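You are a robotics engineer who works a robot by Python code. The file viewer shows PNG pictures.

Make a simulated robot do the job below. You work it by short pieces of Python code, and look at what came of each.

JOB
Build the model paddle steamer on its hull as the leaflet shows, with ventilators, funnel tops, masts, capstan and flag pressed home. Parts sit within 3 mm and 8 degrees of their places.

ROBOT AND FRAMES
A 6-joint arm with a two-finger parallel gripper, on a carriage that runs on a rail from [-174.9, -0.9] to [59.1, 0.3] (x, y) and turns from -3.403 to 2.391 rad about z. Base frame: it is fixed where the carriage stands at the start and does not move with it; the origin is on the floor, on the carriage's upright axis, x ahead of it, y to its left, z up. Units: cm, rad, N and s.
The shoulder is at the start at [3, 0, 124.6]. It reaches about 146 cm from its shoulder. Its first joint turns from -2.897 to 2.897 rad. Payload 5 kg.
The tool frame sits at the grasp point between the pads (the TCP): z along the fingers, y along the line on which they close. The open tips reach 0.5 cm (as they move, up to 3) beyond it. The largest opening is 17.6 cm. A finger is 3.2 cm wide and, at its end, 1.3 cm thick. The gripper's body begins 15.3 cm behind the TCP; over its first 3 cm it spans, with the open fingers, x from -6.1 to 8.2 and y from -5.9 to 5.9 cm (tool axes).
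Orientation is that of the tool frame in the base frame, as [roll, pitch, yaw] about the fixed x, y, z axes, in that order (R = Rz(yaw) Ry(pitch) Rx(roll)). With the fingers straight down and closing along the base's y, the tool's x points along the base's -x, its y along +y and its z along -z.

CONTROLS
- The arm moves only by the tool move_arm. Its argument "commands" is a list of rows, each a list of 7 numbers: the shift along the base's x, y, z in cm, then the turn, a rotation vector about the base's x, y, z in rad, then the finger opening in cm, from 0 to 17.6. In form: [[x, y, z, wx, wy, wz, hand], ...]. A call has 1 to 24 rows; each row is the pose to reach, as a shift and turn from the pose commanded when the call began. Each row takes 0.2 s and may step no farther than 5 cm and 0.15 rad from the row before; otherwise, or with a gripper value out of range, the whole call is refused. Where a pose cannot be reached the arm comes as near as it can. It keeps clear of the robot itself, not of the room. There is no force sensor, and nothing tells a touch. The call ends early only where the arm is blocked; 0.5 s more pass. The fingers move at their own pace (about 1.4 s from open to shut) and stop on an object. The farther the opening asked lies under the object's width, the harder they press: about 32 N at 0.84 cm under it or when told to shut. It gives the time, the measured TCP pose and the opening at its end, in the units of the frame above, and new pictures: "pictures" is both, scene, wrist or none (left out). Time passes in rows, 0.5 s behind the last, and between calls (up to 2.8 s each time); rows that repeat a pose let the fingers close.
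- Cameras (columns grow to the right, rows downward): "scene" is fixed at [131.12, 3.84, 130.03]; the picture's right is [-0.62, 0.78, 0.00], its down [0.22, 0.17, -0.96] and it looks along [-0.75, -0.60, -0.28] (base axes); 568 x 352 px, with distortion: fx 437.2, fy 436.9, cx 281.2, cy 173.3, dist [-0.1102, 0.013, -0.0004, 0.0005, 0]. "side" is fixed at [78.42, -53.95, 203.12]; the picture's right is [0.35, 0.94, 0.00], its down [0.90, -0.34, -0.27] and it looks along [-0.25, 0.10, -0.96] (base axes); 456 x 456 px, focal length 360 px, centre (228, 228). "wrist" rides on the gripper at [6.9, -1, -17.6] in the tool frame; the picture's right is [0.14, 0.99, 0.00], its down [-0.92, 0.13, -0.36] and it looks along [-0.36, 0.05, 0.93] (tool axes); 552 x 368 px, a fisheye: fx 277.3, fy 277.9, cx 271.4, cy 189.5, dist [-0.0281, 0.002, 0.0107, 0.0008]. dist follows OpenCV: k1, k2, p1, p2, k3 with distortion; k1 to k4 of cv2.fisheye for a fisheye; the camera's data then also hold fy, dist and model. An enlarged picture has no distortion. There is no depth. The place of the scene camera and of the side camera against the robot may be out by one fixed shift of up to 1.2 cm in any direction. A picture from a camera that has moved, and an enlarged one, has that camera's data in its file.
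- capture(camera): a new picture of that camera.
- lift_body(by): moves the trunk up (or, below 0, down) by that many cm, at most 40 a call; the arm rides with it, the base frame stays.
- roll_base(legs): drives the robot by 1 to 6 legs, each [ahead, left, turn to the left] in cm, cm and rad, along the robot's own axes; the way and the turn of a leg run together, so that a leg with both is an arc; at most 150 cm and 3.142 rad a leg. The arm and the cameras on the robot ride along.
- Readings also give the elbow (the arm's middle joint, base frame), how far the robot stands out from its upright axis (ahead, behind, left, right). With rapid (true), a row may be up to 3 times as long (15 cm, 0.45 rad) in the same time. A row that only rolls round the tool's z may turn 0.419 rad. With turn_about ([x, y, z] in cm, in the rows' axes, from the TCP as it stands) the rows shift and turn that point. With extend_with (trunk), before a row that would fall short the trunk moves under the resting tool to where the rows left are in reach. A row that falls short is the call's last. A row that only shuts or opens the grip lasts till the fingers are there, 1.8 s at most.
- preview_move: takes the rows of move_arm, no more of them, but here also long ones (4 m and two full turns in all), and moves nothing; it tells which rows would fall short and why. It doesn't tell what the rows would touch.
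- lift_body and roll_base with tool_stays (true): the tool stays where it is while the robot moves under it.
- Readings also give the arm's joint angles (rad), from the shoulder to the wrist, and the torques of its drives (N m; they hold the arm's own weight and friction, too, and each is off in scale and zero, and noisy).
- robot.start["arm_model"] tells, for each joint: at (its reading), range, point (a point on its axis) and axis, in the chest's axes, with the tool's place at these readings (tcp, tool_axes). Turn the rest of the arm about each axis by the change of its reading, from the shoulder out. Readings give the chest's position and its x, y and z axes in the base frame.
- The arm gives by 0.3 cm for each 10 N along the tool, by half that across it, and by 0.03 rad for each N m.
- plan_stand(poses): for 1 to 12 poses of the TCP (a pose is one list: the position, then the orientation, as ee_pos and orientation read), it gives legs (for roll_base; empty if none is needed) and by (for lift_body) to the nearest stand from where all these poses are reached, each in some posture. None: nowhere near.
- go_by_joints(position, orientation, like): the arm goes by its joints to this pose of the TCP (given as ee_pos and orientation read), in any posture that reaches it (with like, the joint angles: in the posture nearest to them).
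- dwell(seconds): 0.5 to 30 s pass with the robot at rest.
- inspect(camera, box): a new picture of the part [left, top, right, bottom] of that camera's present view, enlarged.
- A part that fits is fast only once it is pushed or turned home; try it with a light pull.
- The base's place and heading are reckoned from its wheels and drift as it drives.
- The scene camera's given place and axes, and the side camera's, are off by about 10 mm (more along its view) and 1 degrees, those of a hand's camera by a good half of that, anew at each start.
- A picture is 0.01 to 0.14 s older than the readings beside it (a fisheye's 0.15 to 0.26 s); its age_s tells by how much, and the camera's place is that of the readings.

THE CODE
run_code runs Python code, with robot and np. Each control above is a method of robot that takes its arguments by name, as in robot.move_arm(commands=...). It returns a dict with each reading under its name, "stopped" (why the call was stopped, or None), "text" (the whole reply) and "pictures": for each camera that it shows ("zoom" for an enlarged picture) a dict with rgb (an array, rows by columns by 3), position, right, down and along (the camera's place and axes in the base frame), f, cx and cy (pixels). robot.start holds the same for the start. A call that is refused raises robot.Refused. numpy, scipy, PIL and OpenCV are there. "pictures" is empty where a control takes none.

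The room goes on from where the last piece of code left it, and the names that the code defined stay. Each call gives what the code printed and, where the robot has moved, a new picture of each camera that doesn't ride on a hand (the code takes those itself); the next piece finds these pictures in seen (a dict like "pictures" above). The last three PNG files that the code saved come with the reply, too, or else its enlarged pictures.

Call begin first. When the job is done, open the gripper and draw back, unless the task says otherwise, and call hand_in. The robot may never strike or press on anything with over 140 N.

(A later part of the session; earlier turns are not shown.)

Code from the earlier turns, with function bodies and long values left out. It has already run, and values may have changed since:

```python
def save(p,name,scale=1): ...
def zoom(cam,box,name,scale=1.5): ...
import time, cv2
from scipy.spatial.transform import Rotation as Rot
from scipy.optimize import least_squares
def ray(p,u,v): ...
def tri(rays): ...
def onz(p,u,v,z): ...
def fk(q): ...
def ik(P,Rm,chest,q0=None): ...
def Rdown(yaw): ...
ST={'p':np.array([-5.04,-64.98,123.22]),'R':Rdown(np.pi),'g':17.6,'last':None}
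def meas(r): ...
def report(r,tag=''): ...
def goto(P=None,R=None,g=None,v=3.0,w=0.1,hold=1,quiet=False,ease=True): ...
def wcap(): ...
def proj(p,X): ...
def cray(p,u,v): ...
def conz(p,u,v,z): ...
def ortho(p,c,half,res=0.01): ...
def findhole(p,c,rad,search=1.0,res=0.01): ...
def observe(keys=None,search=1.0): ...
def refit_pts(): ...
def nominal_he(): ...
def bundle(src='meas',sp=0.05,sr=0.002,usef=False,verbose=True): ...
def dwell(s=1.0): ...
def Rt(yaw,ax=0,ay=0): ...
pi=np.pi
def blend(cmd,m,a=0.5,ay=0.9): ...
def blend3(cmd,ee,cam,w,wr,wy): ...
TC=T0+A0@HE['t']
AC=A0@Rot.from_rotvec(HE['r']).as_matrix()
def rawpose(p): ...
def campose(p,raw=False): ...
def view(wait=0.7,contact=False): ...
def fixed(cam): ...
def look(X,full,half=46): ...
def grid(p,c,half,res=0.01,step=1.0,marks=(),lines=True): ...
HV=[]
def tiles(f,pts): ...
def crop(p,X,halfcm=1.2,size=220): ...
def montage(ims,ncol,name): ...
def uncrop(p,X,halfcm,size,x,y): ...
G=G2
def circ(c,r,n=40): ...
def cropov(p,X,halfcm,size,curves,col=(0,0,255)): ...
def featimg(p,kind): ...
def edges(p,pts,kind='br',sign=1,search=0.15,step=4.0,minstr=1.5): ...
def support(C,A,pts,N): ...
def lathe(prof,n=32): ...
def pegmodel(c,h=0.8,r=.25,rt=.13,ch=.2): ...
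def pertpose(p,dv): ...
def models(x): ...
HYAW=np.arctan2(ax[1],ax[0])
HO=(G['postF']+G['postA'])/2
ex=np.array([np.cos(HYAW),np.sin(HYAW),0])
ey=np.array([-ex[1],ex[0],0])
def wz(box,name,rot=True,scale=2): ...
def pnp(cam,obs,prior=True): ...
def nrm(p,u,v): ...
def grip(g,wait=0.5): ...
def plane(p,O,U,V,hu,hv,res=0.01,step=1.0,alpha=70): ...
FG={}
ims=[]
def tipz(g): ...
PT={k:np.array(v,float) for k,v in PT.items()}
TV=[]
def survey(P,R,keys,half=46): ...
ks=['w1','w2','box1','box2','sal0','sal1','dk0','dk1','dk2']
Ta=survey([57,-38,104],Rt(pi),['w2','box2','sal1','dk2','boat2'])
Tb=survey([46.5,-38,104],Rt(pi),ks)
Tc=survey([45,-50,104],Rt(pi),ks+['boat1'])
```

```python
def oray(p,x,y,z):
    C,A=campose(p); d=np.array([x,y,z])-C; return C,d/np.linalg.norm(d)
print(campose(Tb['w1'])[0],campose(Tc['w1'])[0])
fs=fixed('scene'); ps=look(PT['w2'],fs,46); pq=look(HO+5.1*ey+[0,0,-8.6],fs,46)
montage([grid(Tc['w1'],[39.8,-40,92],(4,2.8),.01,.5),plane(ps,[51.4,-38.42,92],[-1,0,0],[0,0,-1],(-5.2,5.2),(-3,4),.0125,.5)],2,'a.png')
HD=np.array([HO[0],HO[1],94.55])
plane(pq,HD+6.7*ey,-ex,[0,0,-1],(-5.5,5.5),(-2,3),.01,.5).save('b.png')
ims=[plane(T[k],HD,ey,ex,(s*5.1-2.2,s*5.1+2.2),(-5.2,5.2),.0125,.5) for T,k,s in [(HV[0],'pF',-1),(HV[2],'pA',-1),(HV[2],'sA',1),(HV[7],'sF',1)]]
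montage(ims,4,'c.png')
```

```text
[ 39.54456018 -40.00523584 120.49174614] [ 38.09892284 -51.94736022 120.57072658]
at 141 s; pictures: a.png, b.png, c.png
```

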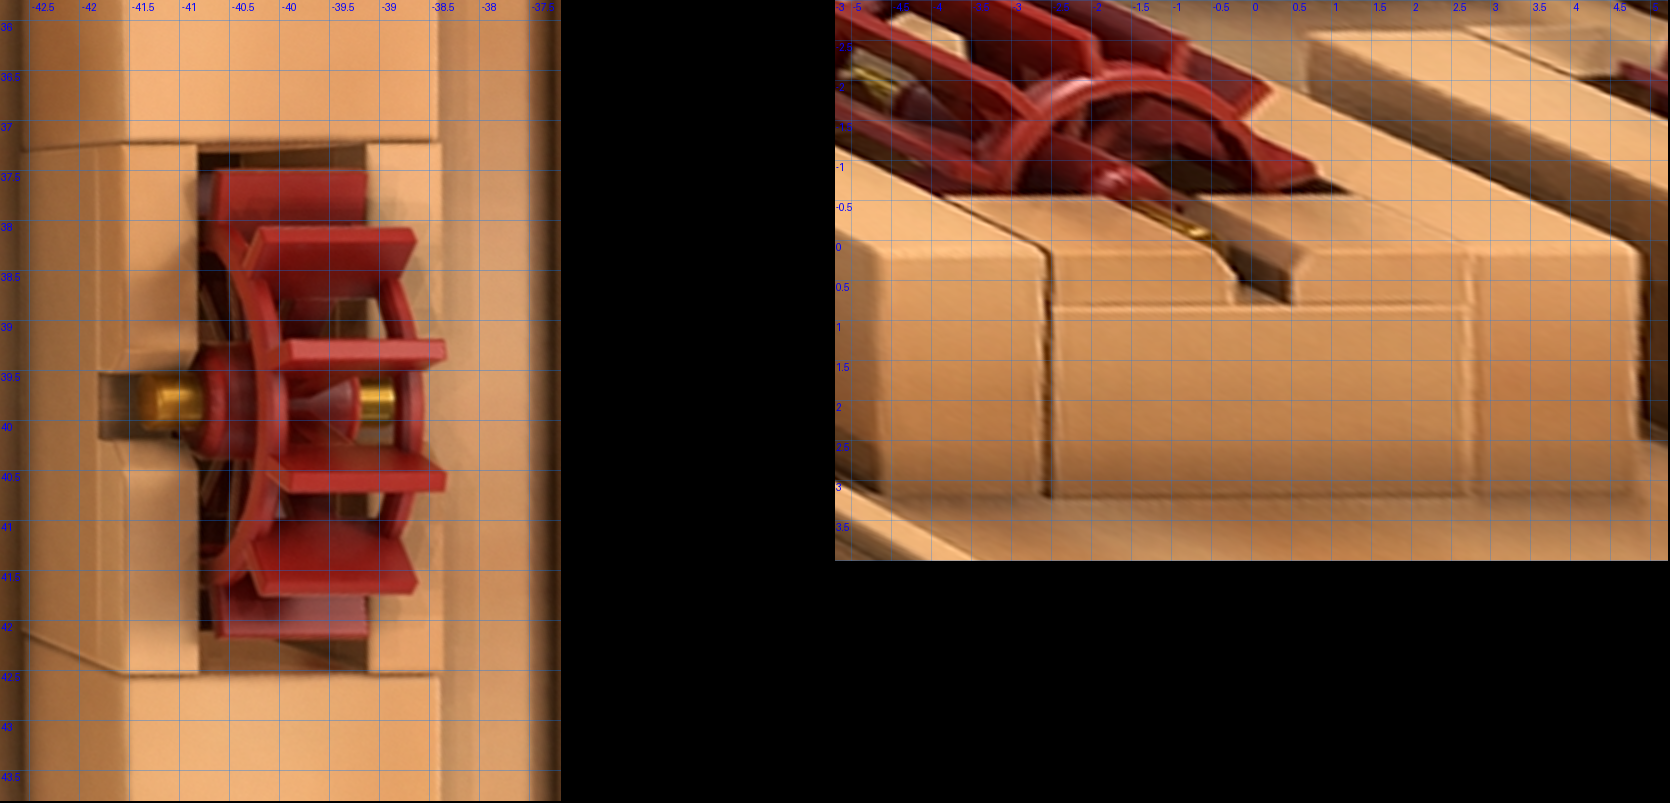

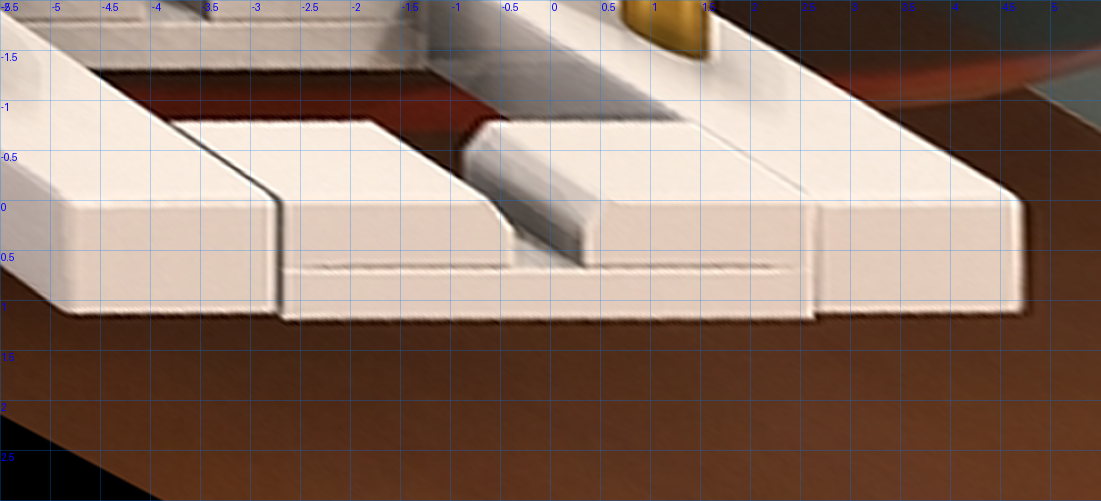

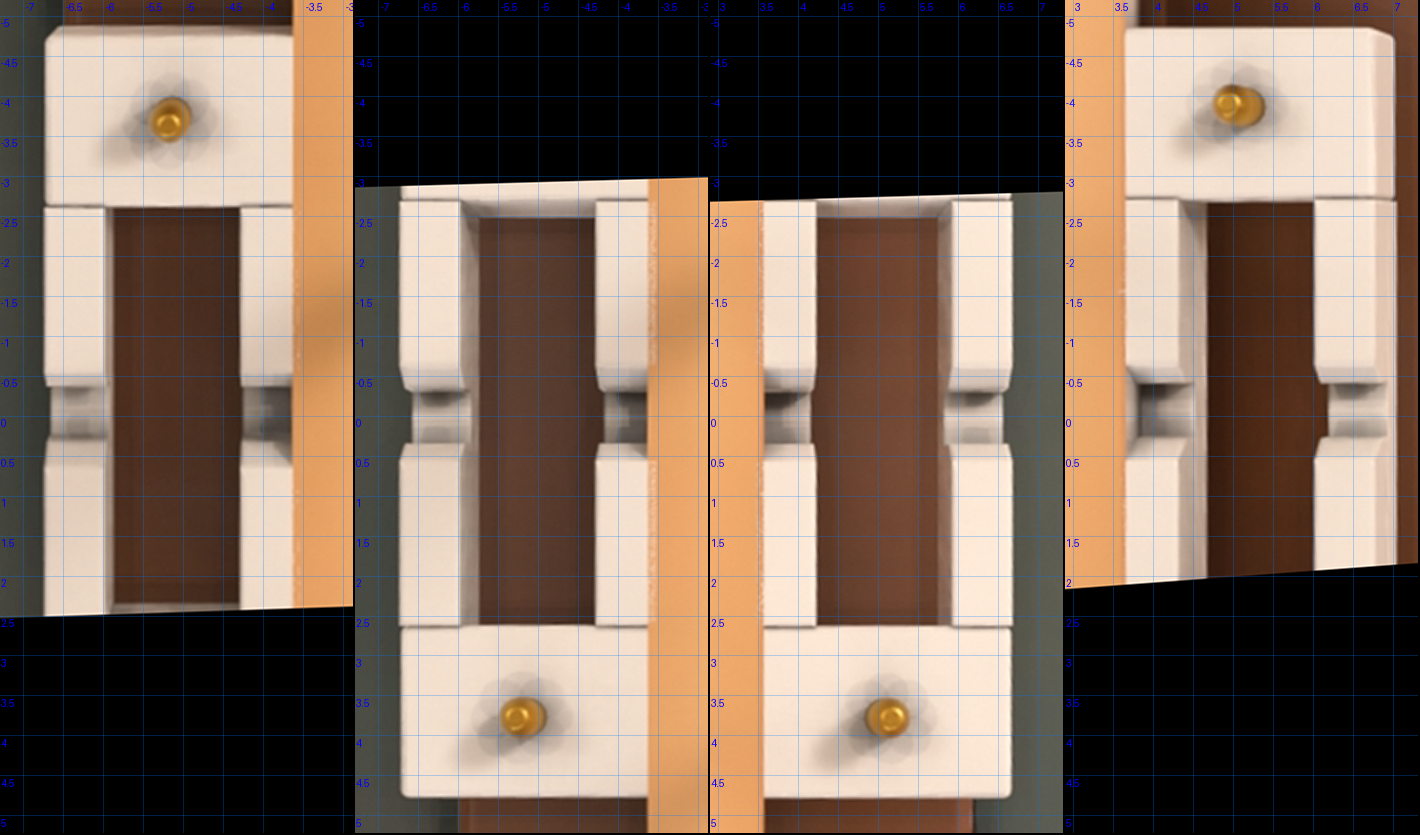

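```python
TY=0.0036
def tp(f): return f['tool'][0].round(3), (Rot.from_matrix(f['tool'][1]@ST['R'].T).as_rotvec()*1000).round(1)
goto([51.38,-40.0,103],Rt(pi+TY),3.5); 
goto([51.38,-40.0,97.5],v=1.5); goto([51.38,-40.0,95.2],v=0.8)
f=view(); print(tp(f))
p=look([51.38,-40,92.5],f,46); save(p,'a.png',2)
fs=fixed('scene'); save(look([51.38,-40,93],fs,46),'b.png',2)
```

```text
t 142.6 pos [ 51.53 -39.95 103.06] err [0.15 0.05 0.06] rot [-5.  4. -3.] gap 3.47 stop None
 t 144.1 pos [ 51.33 -39.93  97.49] err [-0.05  0.07 -0.01] rot [ 1.  1. -3.] gap 3.47 stop None
 t 145.7 pos [ 51.32 -39.83  95.26] err [-0.06  0.17  0.06] rot [-2.  1. -3.] gap 3.47 stop None
(array([ 51.338, -39.96 ,  95.22 ]), array([-1. ,  0.1, -2.9]))
at 146 s; pictures: scene, side, a.png, b.png
```

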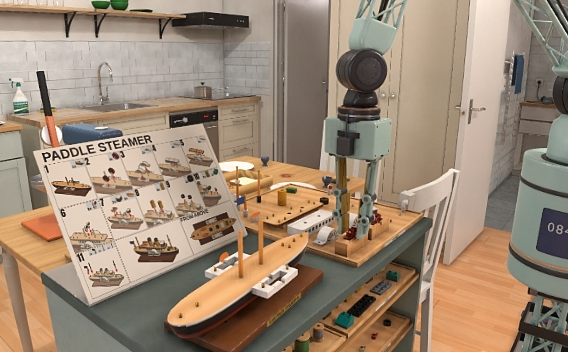

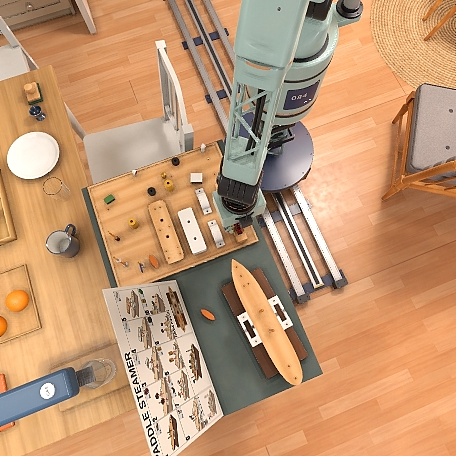

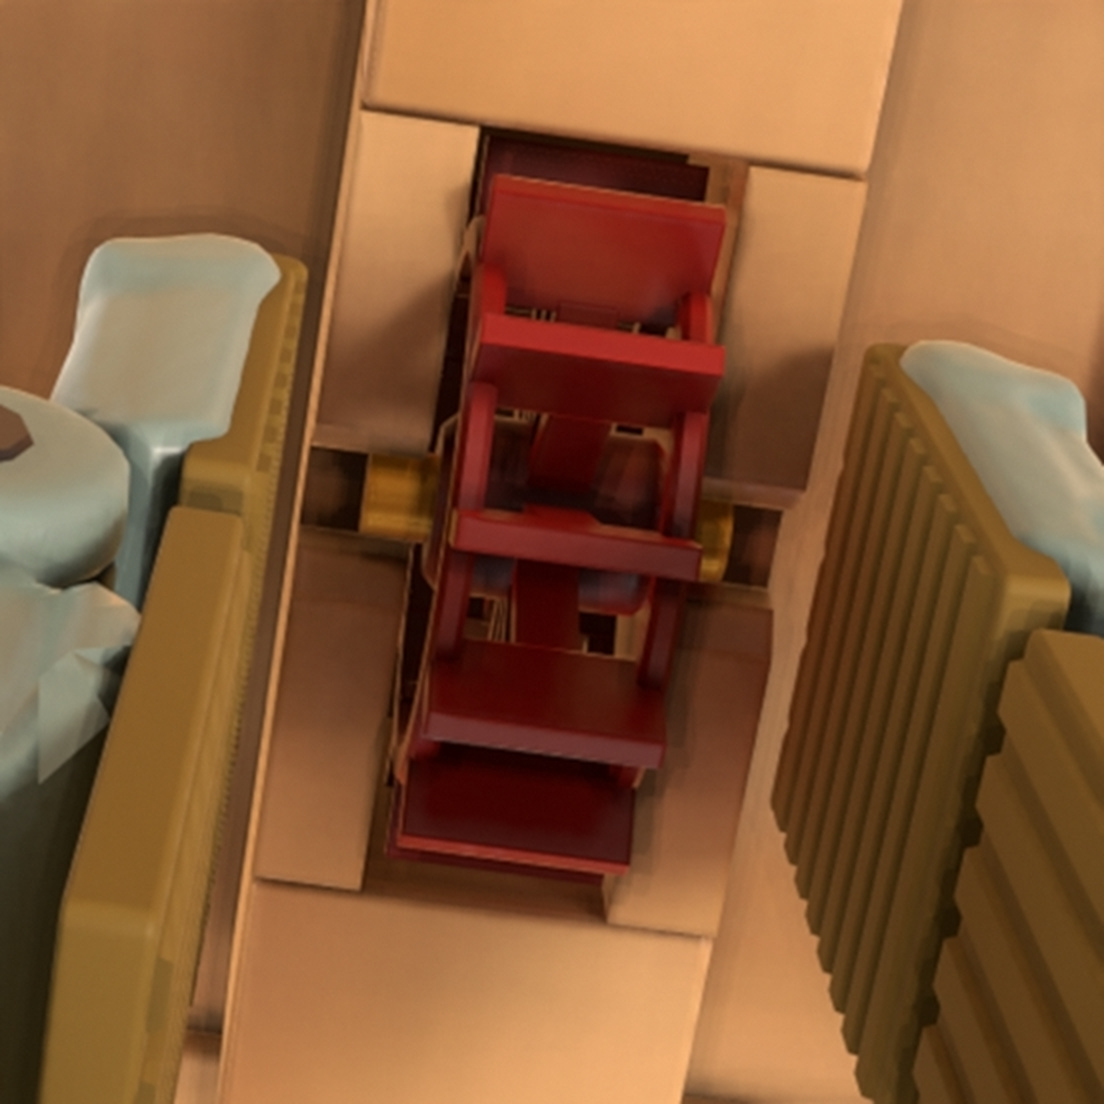

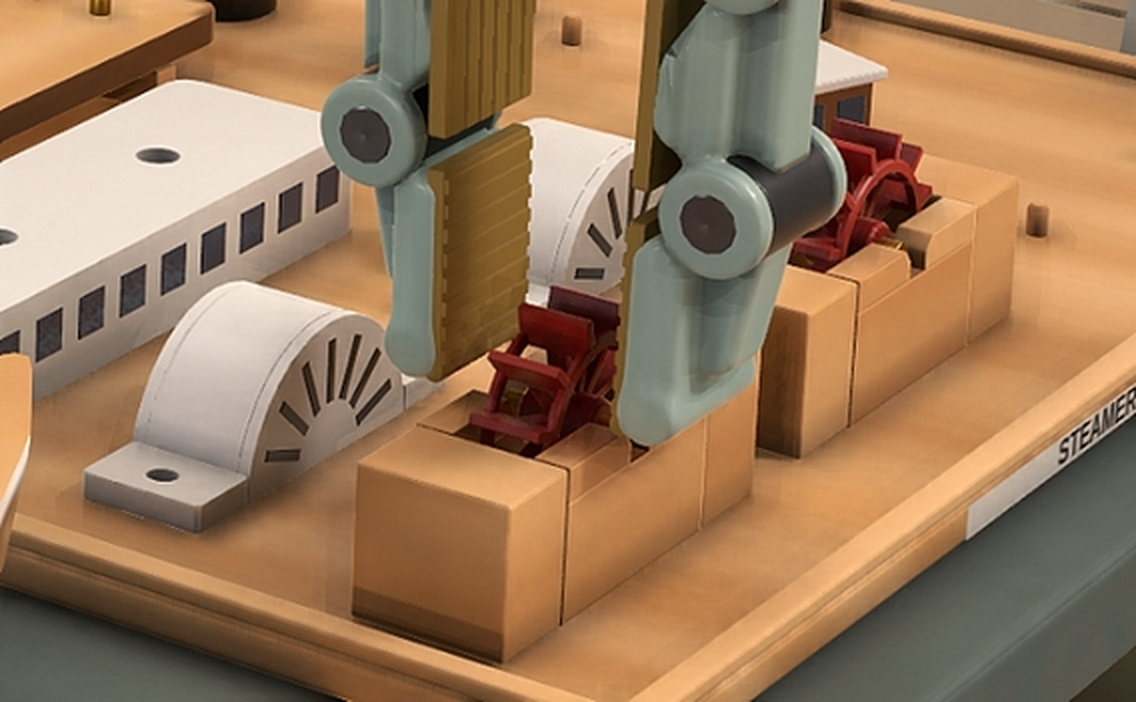

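```python
r=grip(2.0,0); r=grip(1.0,0.7); report(r)
f0=view(0); print(tp(f0)); p0=look([51.38,-40,92.5],f0,46)
goto([51.38,-40,98.5],v=0.7); goto([51.38,-40,104],v=2)
f=view(); P,R=f['tool']; p=look(P+R@[0,0,3],f,46)
def inhand(p,z,hx=3,hy=2,res=.01,step=.5):
    P,R=p['tool']; return plane(p,P+R@[0,0,z],R[:,1],-R[:,0],(-hy,hy),(-hx,hx),res,step)
montage([inhand(p0,3.6),inhand(p,3.6)],2,'a.png')
fs=fixed('scene'); save(look(P+R@[0,0,3],fs,46),'b.png',2)
```

```text
t 148.9 pos [ 51.32 -39.84  95.25] err [-0.06  0.16  0.05] rot [-2.  1. -3.] gap 1.51 stop None
(array([ 51.334, -39.96 ,  95.22 ]), array([-1. ,  0.1, -2.9]))
 t 150.6 pos [ 51.42 -40.01  98.57] err [ 0.04 -0.01  0.07] rot [-2.  1. -3.] gap 1.51 stop None
 t 152.0 pos [ 51.34 -40.08 103.9 ] err [-0.04 -0.08 -0.1 ] rot [-2. -0. -3.] gap 1.51 stop None
at 153 s; pictures: scene, side, a.png, b.png
```

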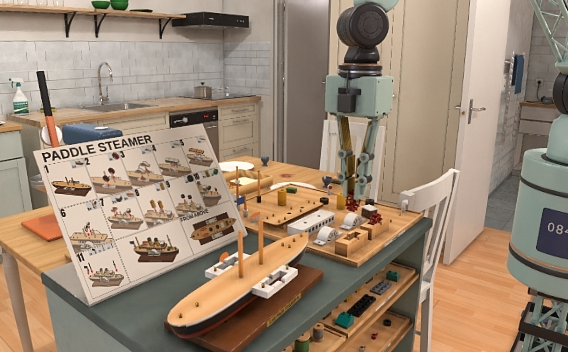

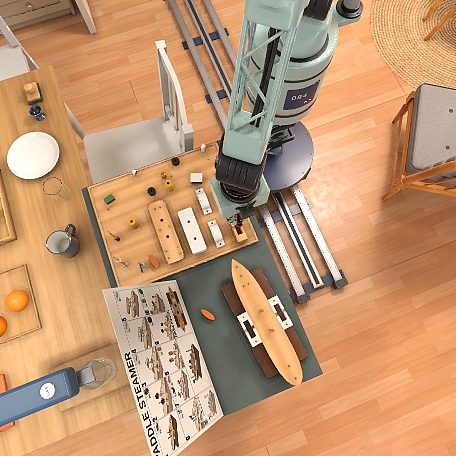

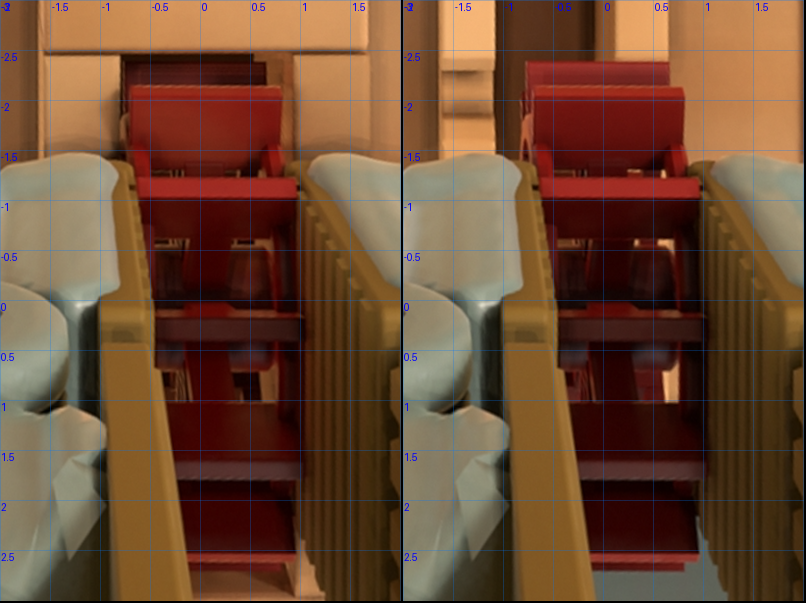

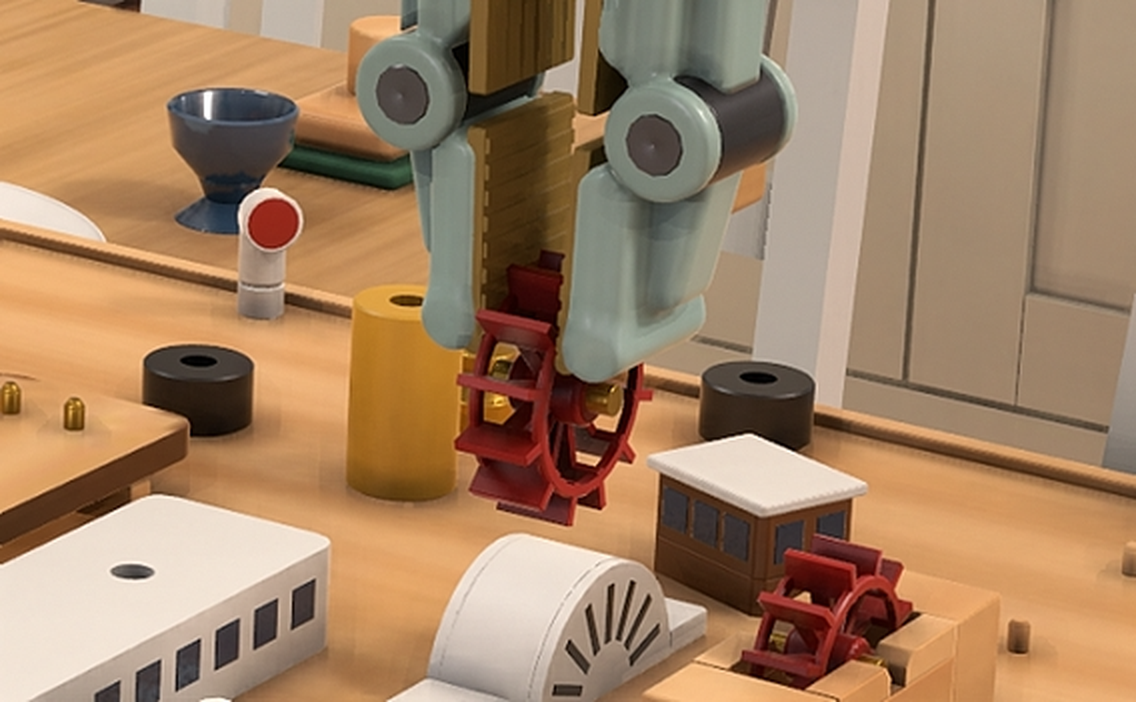

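```python
ZD=94.55
def hp(a,b,z): return np.array([HO[0],HO[1],0])+a*ex+b*ey+np.array([0,0,z])
def hc(P): d=np.asarray(P)-HO; return np.array([d@ex,d@ey,P[2]])
HM={k:(pegmodel(G[k],8.57,.386,.25,.2) if k[:4]=='post' else pegmodel(G[k],.74 if k[0] in 'ps' else .67,.236)) for k in G}
HK={k:'br' for k in G}
def locate(f,keys,M=None,show='loc.png',sp=.08,sr=.0015,quiet=False):
    """refine the tool pose of view f on known convex bodies"""
    M=HM if M is None else M
    T={k:look(M[k].mean(0) if k[:4]!='post' else G[k],f) for k in keys}; T={k:v for k,v in T.items() if v is not None}
    P0,R0=f.setdefault('tool0',f['tool']); x=np.zeros(6)
    def pose(x): return P0+x[:3],Rot.from_rotvec(x[3:]).as_matrix()@R0
    for srch in [.25,.1]:
        ob=[]
        for k,p in T.items():
            p['tool']=pose(x); N,d,E,s=edges(p,M[k],kind=HK.get(k,'br'),search=srch,minstr=3)
            if len(N)>8: ob.append((k,N,d,s,E))
        def fr(x,raw=False):
            P,R=pose(x); rs=[(support(P+R@TC,R@AC,M[k],N)-d)/s for k,N,d,s,E in ob]
            if raw: return rs
            rs=np.concatenate([np.sign(r)*np.sqrt(np.log1p((r/.015)**2))*min(1,np.sqrt(30/len(r))) for r in rs])
            return np.r_[rs*.8,x[:3]/sp,x[3:]/sr]
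        x=least_squares(fr,x,x_scale=[.02]*3+[.0005]*3).x
    f['tool']=pose(x); ims=[]
    for (k,N,d,s,E),r in zip(ob,fr(x,True)):
        p=T[k]; p['tool']=f['tool']; c=M[k].mean(0) if k[:4]!='post' else G[k]; hs=max(.8,np.ptp(M[k][:,:2],axis=0).max()*.8); im=crop(p,c,hs,160).copy()
        u,v=proj(p,c); C,A=campose(p); sc=hs*p['f']/((c-C)@A[:,2])
        q=proj(p,M[k]); Hq=cv2.convexHull(((q-[u-sc,v-sc])*80/sc*16).astype('int32')); cv2.polylines(im,[Hq],True,(0,0,255),1,cv2.LINE_AA,4); ims.append(im)
    if show: montage(ims,6,show)
    if not quiet: print('locate shift',x[:3].round(3),(x[3:]*1000).round(1),{k:(len(r),round(float(np.median(abs(r))),3)) for (k,*_),r in zip(ob,fr(x,True))})
    return f['tool']
def where(f,off=(0,0,0)):
    P,R=f['tool']; Q=P+R@np.array(off,float); rv=Rot.from_matrix(R@Rdown(pi+HYAW).T).as_rotvec()
    print('hull coords',hc(Q).round(3),'rot(ex,ey,z) mrad',(np.array([rv@ex,rv@ey,rv[2]])*1000).round(1)); return hc(Q)
RH=Rt(pi+HYAW)
goto([51.4,-40,111],v=2.5); goto(hp(0,-5.1,111),RH); goto(hp(0,-5.1,103),v=2); goto(hp(0,-5.1,101.2),v=.7)
f=view(); locate(f,['pF','sF','sA','h1','h2','postF']); where(f,(0,0,6))
P,R=f['tool']; p=look(P+R@[0,0,5],f,46); plane(p,hp(0,0,ZD),ey,ex,(-7.5,-2.5),(-5,4),.01,.5).save('a.png')
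fs=fixed('scene'); save(look(P+R@[0,0,5],fs,46),'b.png',2)
```

```text
t 154.2 pos [ 51.41 -40.11 111.23] err [ 0.01 -0.11  0.23] rot [-2.  1. -3.] gap 1.51 stop None
 t 157.3 pos [ 82.1  -48.31 111.11] err [-0.03 -0.03  0.11] rot [-1.  4. -3.] gap 1.51 stop None
 t 158.9 pos [ 82.   -48.14 103.1 ] err [-0.13  0.14  0.1 ] rot [ 0.  5. -3.] gap 1.51 stop None
 t 160.4 pos [ 82.21 -48.23 101.21] err [0.08 0.05 0.01] rot [ 0.  4. -3.] gap 1.51 stop None
locate shift [0.022 0.026 0.022] [-0.4  1.5 -0.8] {'pF': (28, 0.007), 'sF': (27, 0.002), 'sA': (27, 0.004), 'h1': (25, 0.009), 'h2': (25, 0.006), 'postF': (160, 0.006)}
hull coords [ 3.6000e-02 -5.0750e+00  9.5171e+01] rot(ex,ey,z) mrad [-0.4  3.5 -3. ]
at 161 s; pictures: scene, side, loc.png, a.png, b.png
```

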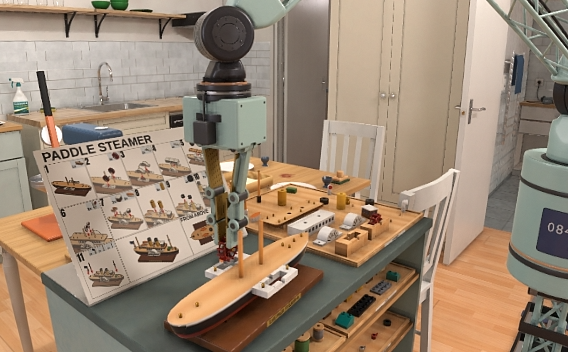

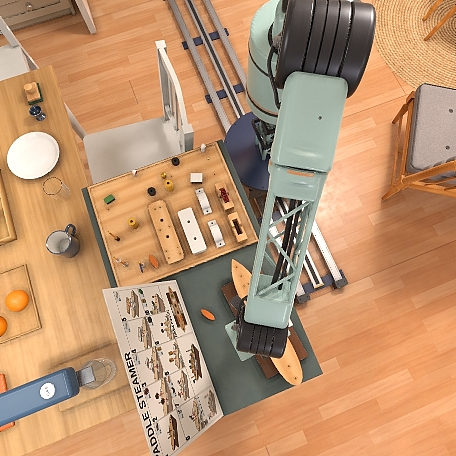

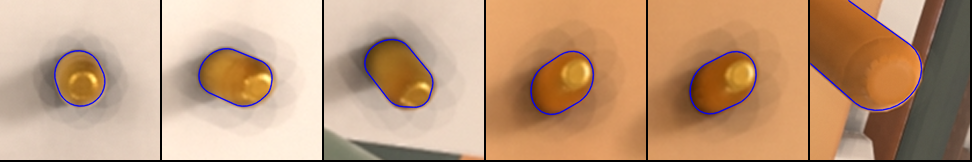

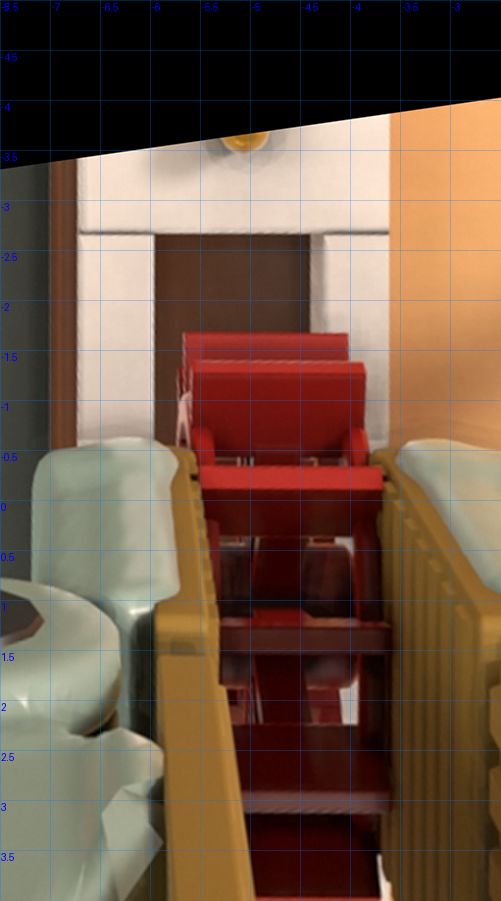

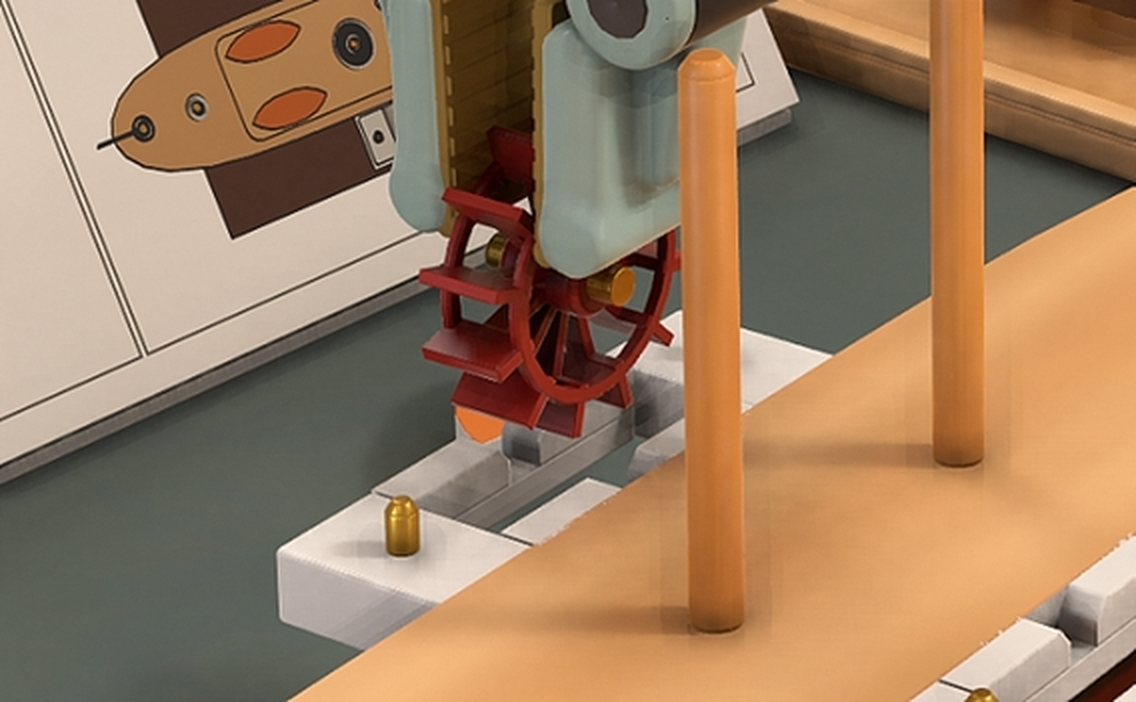

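```python
np.set_printoptions(suppress=True,precision=3)
def descend(z,step=0.4,lim=0.22,v=0.25,quiet=True):
    errs=[]
    while ST['p'][2]>z+1e-6:
        P=ST['p'].copy(); P[2]=max(z,P[2]-step); r=goto(P,v=v,hold=0,quiet=True,ease=False); e=np.array(r['ee_pos'])-ST['p']; errs.append((round(P[2],2),)+tuple(e.round(2).tolist()))
        if e[2]>lim: print('RESISTANCE at',errs); return False
    print('down',errs); return True
ok=descend(99.6)
f=view(); locate(f,['pF','sF','sA','h1','h2'],show=None); where(f,(0,0,3.67))
if ok: ok=descend(97.85,step=.45)
f=view(); locate(f,['pF','sF','sA','h1','h2'],show=None); where(f,(0,0,3.67))
P,R=f['tool']; p=look(P+R@[0,0,3],f,46); montage([inhand(p0,3.6),inhand(p,3.6)],2,'a.png')
fs=fixed('scene'); save(look(P+R@[0,0,3],fs,46),'b.png',2)
```

```text
down [(np.float64(100.8), 0.04, 0.06, 0.0), (np.float64(100.4), -0.0, -0.05, -0.07), (np.float64(100.0), -0.09, 0.05, 0.1), (np.float64(99.6), 0.09, -0.04, 0.12)]
locate shift [ 0.039  0.043 -0.017] [-1.2  1.3 -0.4] {'pF': (31, 0.007), 'sF': (28, 0.004), 'sA': (28, 0.006), 'h1': (27, 0.006), 'h2': (27, 0.004)}
hull coords [ 0.011 -5.114 95.962] rot(ex,ey,z) mrad [-1.1  4.2 -3. ]
down [(np.float64(99.15), -0.07, -0.05, 0.05), (np.float64(98.7), 0.02, -0.08, -0.08), (np.float64(98.25), -0.08, -0.0, 0.14), (np.float64(97.85), 0.01, 0.01, 0.13)]
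locate shift [-0.011  0.005 -0.034] [-1.2  1.4 -0.5] {'pF': (34, 0.007), 'sF': (30, 0.003), 'sA': (30, 0.007), 'h1': (29, 0.008), 'h2': (29, 0.005)}
hull coords [-0.015 -5.086 94.168] rot(ex,ey,z) mrad [-1.1  3.8 -2.7]
at 168 s; pictures: scene, side, a.png, b.png
```

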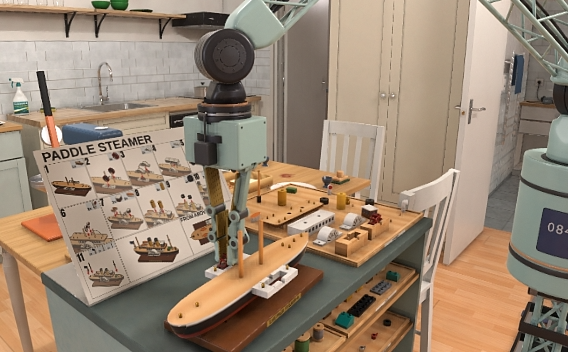

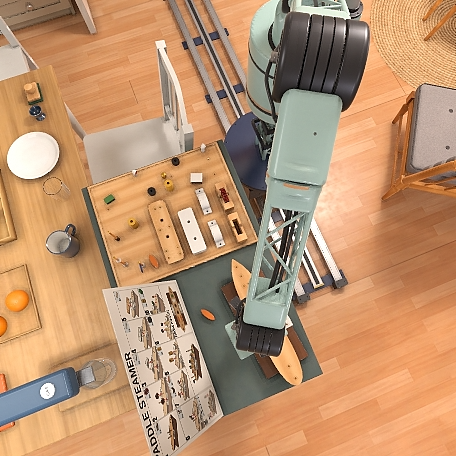

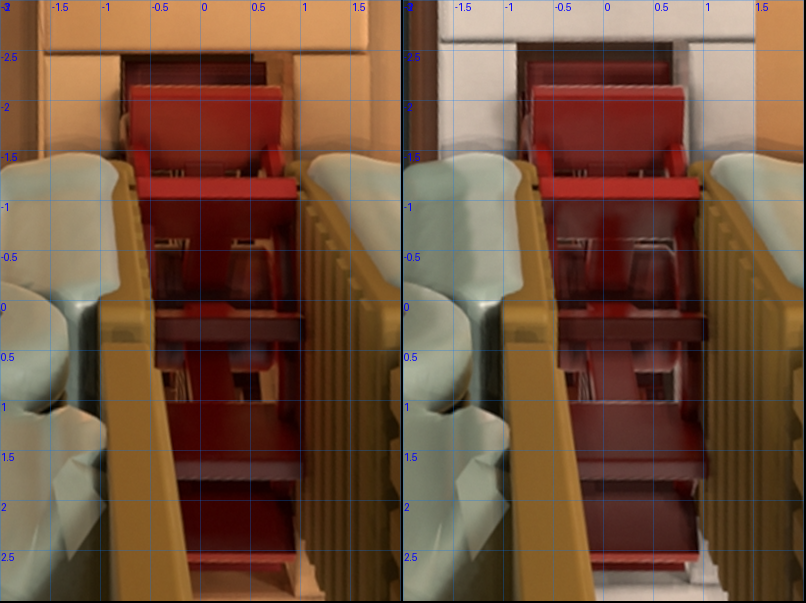

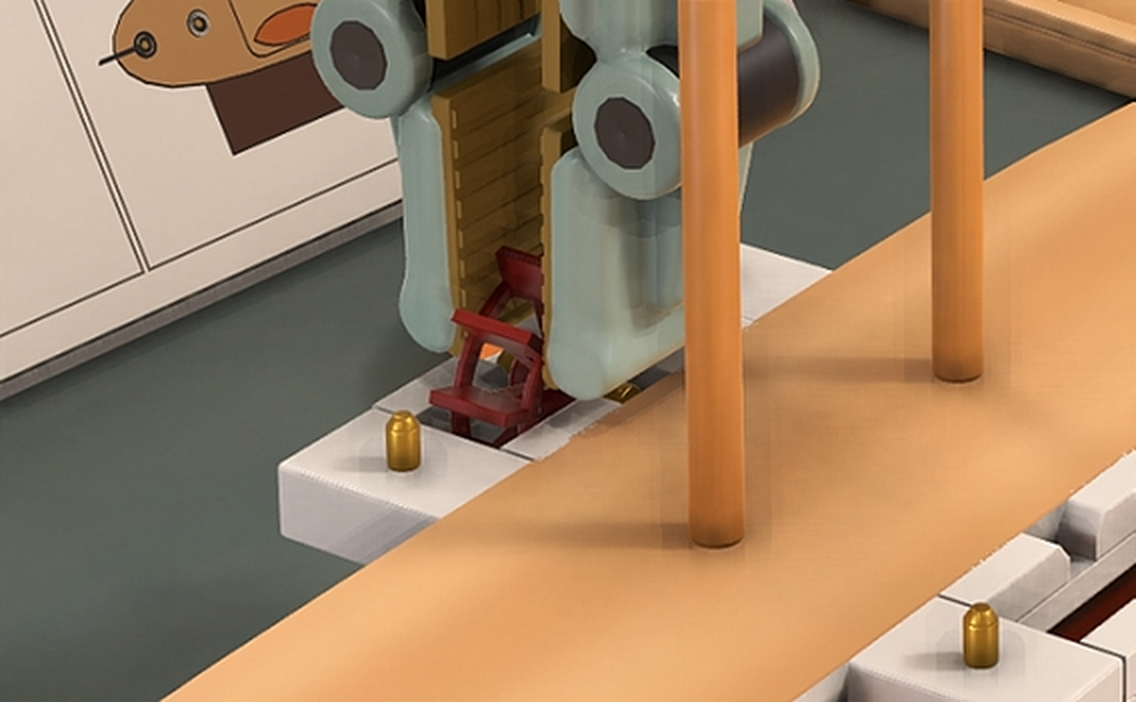

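```python
grip(2.6,.5); goto(hp(0,-5.1,101),v=1); f=view(); locate(f,['pF','sF','h1','h2'],show=None); pa=look(hp(0,-5.1,95),f,46)
goto(hp(0,-5.1,109),v=2.5); goto([39.83,-40.05,107],Rt(pi+TY),3.5); goto([39.83,-40.05,97.5],v=2); goto([39.83,-40.05,95.2],v=0.8)
f=view(); print(tp(f)); p=look([39.83,-40.05,92.5],f,46)
montage([plane(pa,hp(0,0,ZD),ey,ex,(-7.5,-2.5),(-3,3),.01,.5),inhand(p,3.22)],2,'a.png')
```

```text
t 171.1 pos [ 82.12 -48.28 100.96] err [-0.01 -0.   -0.04] rot [-1.  4. -3.] gap 2.63 stop None
locate shift [ 0.012  0.009 -0.028] [-0.5  0.4 -0.3] {'pF': (29, 0.002), 'sF': (27, 0.002), 'h1': (25, 0.008), 'h2': (25, 0.004)}
 t 173.7 pos [ 82.15 -48.32 109.06] err [ 0.02 -0.04  0.06] rot [-1.  4. -3.] gap 2.63 stop None
 t 177.4 pos [ 39.8  -39.97 107.02] err [-0.03  0.08  0.02] rot [-5. -7. -5.] gap 3.5 stop None
 t 179.2 pos [ 39.75 -40.04  97.59] err [-0.08  0.01  0.09] rot [-3. -3. -4.] gap 3.5 stop None
 t 180.4 pos [ 39.78 -39.95  95.28] err [-0.05  0.1   0.08] rot [-3. -3. -4.] gap 3.5 stop None
(array([ 39.809, -39.985,  95.254]), array([-1.8, -1.8, -3.7]))
at 181 s; pictures: scene, side, a.png
```

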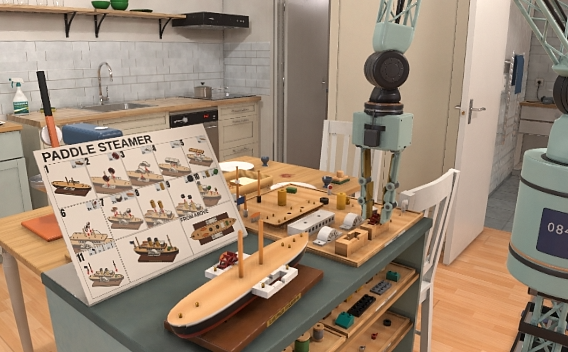

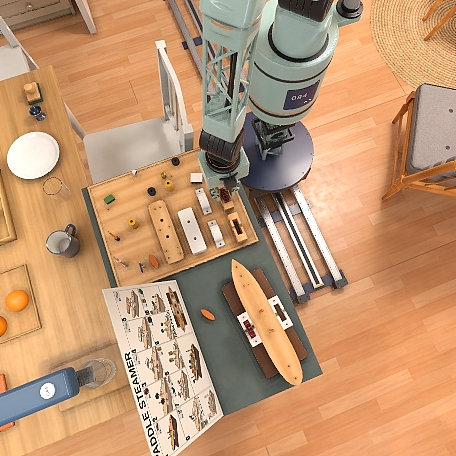

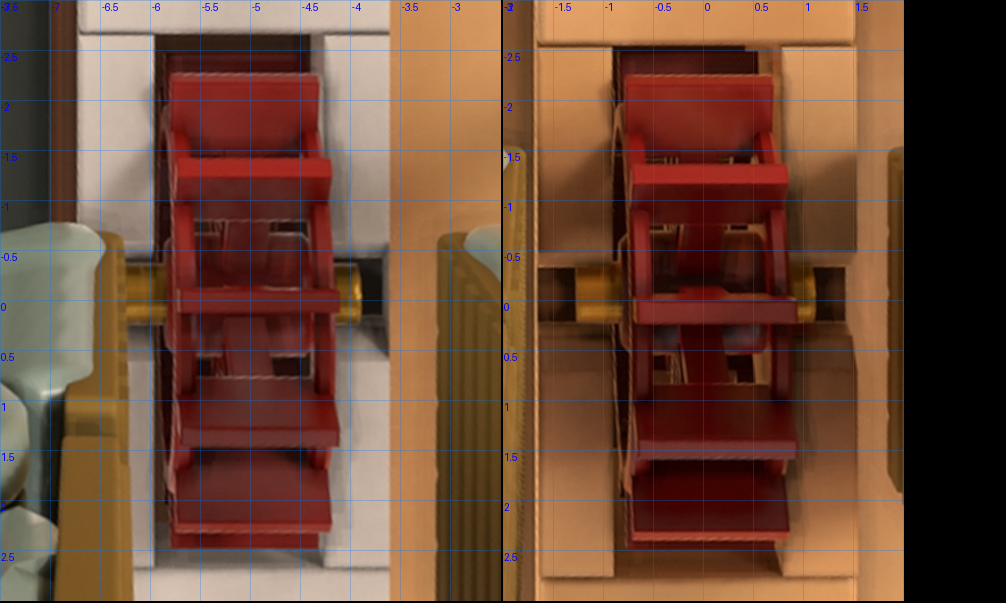

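```python
def align(keys,off,tgt,tol=0.04,n=4,show=None,M=None):
    for i in range(n):
        f=view(); locate(f,keys,M=M,show=show,quiet=i>0); c=where(f,off); e=np.array(tgt)-c[:2]
        if np.linalg.norm(e)<tol: break
        if i<n-1: goto(ST['p']+e[0]*ex+e[1]*ey,quiet=True)
    return f
grip(2.0,0); r=grip(1.0,0.7); report(r); p0=look([39.83,-40.05,92.5],view(0),46)
goto([39.83,-40.05,98.5],v=0.7); goto([39.83,-40.05,106],v=2.5); goto([60,-39,110]); goto(hp(-.08,5.1,110),RH); goto(hp(-.08,5.1,103),v=2); goto(hp(-.08,5.1,101.2),v=.7)
f=align(['sF','pF','h1','h2','postF'],(-.08,0,6),(0,5.1),show='loc.png')
P,R=f['tool']; p=look(P+R@[0,0,3],f,46); montage([inhand(p0,3.6),inhand(p,3.6)],2,'a.png')
fs=fixed('scene'); save(look(P+R@[0,0,5],fs,46),'b.png',2)
```

```text
t 183.6 pos [ 39.81 -39.99  95.3 ] err [-0.02  0.06  0.1 ] rot [-3. -3. -4.] gap 1.51 stop None
 t 185.6 pos [ 39.95 -39.99  98.64] err [0.12 0.06 0.14] rot [-4. -3. -4.] gap 1.51 stop None
 t 186.9 pos [ 39.78 -40.15 106.05] err [-0.05 -0.1   0.05] rot [-3. -3. -4.] gap 1.51 stop None
 t 189.2 pos [ 59.99 -39.02 109.94] err [-0.01 -0.02 -0.06] rot [-3. -3. -3.] gap 1.51 stop None
 t 191.5 pos [ 80.86 -38.11 110.08] err [-0.07  0.04  0.08] rot [ 3.  0. -3.] gap 1.51 stop None
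 t 193.0 pos [ 80.94 -38.24 103.03] err [ 0.01 -0.09  0.03] rot [ 2.  2. -3.] gap 1.51 stop None
 t 194.2 pos [ 80.95 -38.08 101.15] err [ 0.02  0.07 -0.05] rot [ 2.  2. -3.] gap 1.51 stop None
locate shift [0.041 0.018 0.029] [-1.1  0.9  0.2] {'sF': (28, 0.005), 'pF': (28, 0.001), 'h1': (28, 0.005), 'h2': (28, 0.006), 'postF': (137, 0.008)}
hull coords [ 0.04   5.147 95.239] rot(ex,ey,z) mrad [ 0.1  2.4 -2.9]
hull coords [ 0.005  5.011 95.252] rot(ex,ey,z) mrad [ 0.7  1.6 -2. ]
hull coords [ 0.044  5.146 95.249] rot(ex,ey,z) mrad [ 0.3  1.8 -2.7]
hull coords [-0.041  5.096 95.264] rot(ex,ey,z) mrad [ 1.6  2.4 -2.3]
at 199 s; pictures: scene, side, loc.png, a.png, b.png
```

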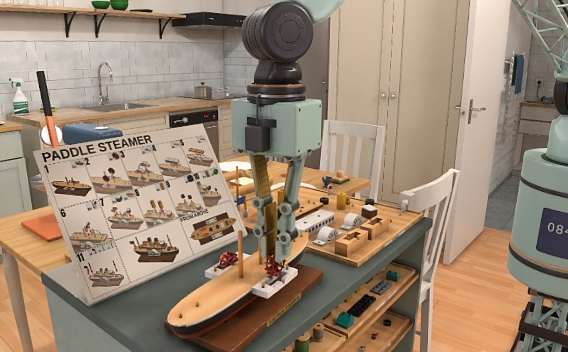

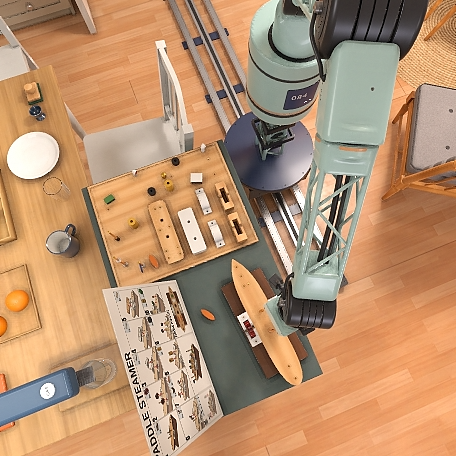

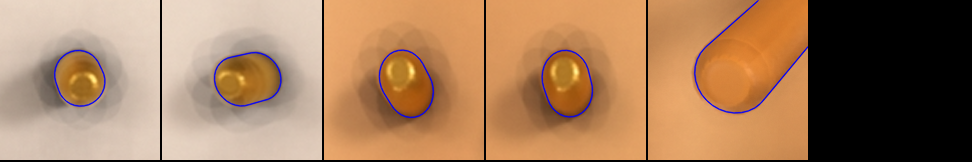

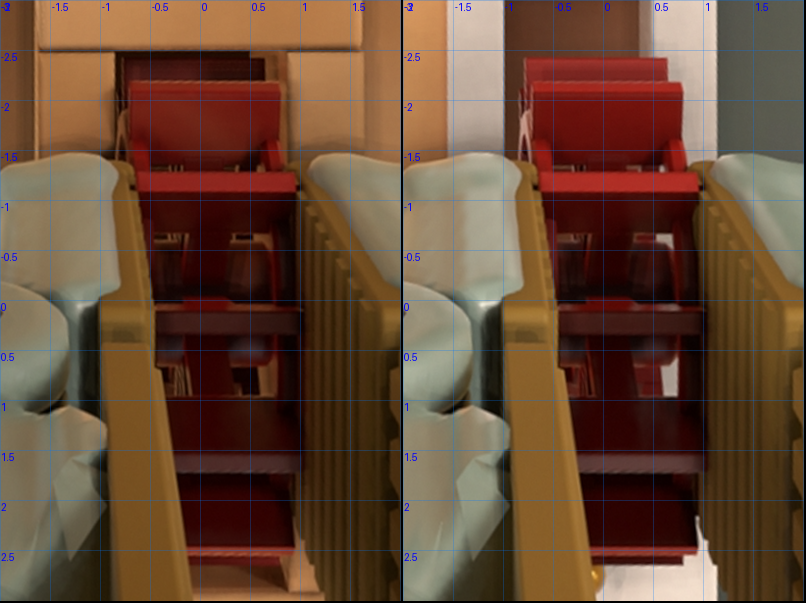

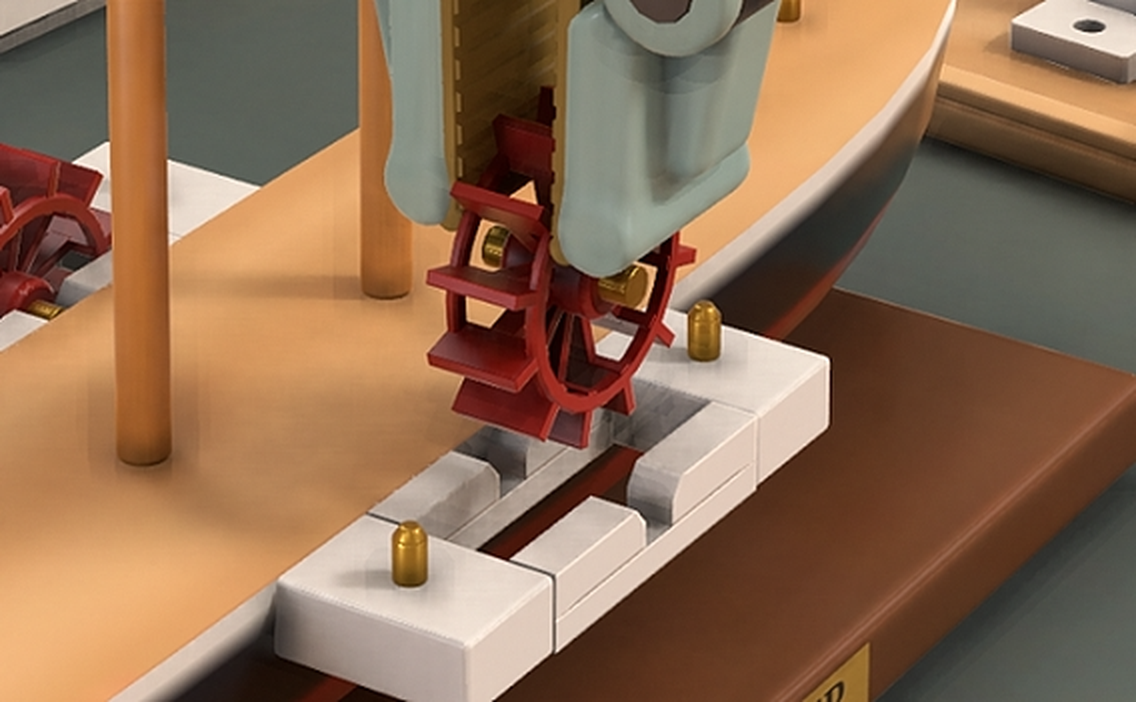

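```python
def align(keys,off,tgt,tol=0.045,n=4,show=None,M=None,gain=0.6):
    for i in range(n):
        f=view(); locate(f,keys,M=M,show=show,quiet=i>0); c=where(f,off); e=np.array(tgt)-c[:2]
        if np.linalg.norm(e)<tol: break
        if i<n-1: goto(ST['p']+gain*(e[0]*ex+e[1]*ey),quiet=True)
    return f
def descend(z,step=0.4,lim=0.24,v=0.25):
    errs=[]
    while ST['p'][2]>z+1e-6:
        P=ST['p'].copy(); P[2]=max(z,P[2]-step); r=goto(P,v=v,hold=0,quiet=True,ease=False); e=np.array(r['ee_pos'])-ST['p']; errs.append('%.2f:(%.2f %.2f %.2f)'%(P[2],*e))
        if e[2]>lim: print('RESISTANCE at',*errs); return False
    print('down',*errs); return True
ks=['sF','pF','h1','h2']
goto(ST['p']+.07*ex+[0,0,-.3],quiet=True); align(ks,(0,0,6),(0,5.1))
ok=descend(99.6)
f=view(); locate(f,ks,show=None); where(f,(0,0,3.67))
if ok: ok=descend(97.82,step=.45)
f=view(); locate(f,ks,show=None); where(f,(0,0,3.67))
P,R=f['tool']; p=look(P+R@[0,0,3],f,46); montage([inhand(p0,3.6),inhand(p,3.6)],2,'a.png')
```

```text
locate shift [ 0.067 -0.029  0.062] [ 0.1  0.  -0.8] {'sF': (29, 0.005), 'pF': (28, 0.001), 'h1': (28, 0.006), 'h2': (28, 0.007)}
hull coords [-0.038  5.15  95.03 ] rot(ex,ey,z) mrad [ 1.1  1.3 -3. ]
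hull coords [ 0.013  5.063 94.933] rot(ex,ey,z) mrad [ 1.9  1.3 -2.5]
down 100.50:(0.04 -0.04 0.18) 100.10:(-0.07 -0.11 0.10) 99.70:(-0.01 -0.11 -0.03) 99.60:(-0.00 -0.03 0.07)
locate shift [ 0.06   0.018 -0.02 ] [ 0.4  0.5 -0.3] {'sF': (31, 0.007), 'pF': (30, 0.003), 'h1': (30, 0.004), 'h2': (30, 0.007)}
hull coords [-0.041  5.085 95.938] rot(ex,ey,z) mrad [ 1.5  2.3 -2.5]
down 99.15:(0.03 -0.03 -0.07) 98.70:(-0.02 -0.02 -0.10) 98.25:(0.03 -0.06 0.05) 97.82:(-0.04 0.01 0.03)
locate shift [0.096 0.043 0.001] [0.1 0.4 0.4] {'sF': (34, 0.007), 'pF': (32, 0.004), 'h1': (34, 0.004), 'h2': (34, 0.005)}
hull coords [-0.025  5.123 94.188] rot(ex,ey,z) mrad [ 1.5  1.9 -2.8]
at 208 s; pictures: scene, side, a.png
```

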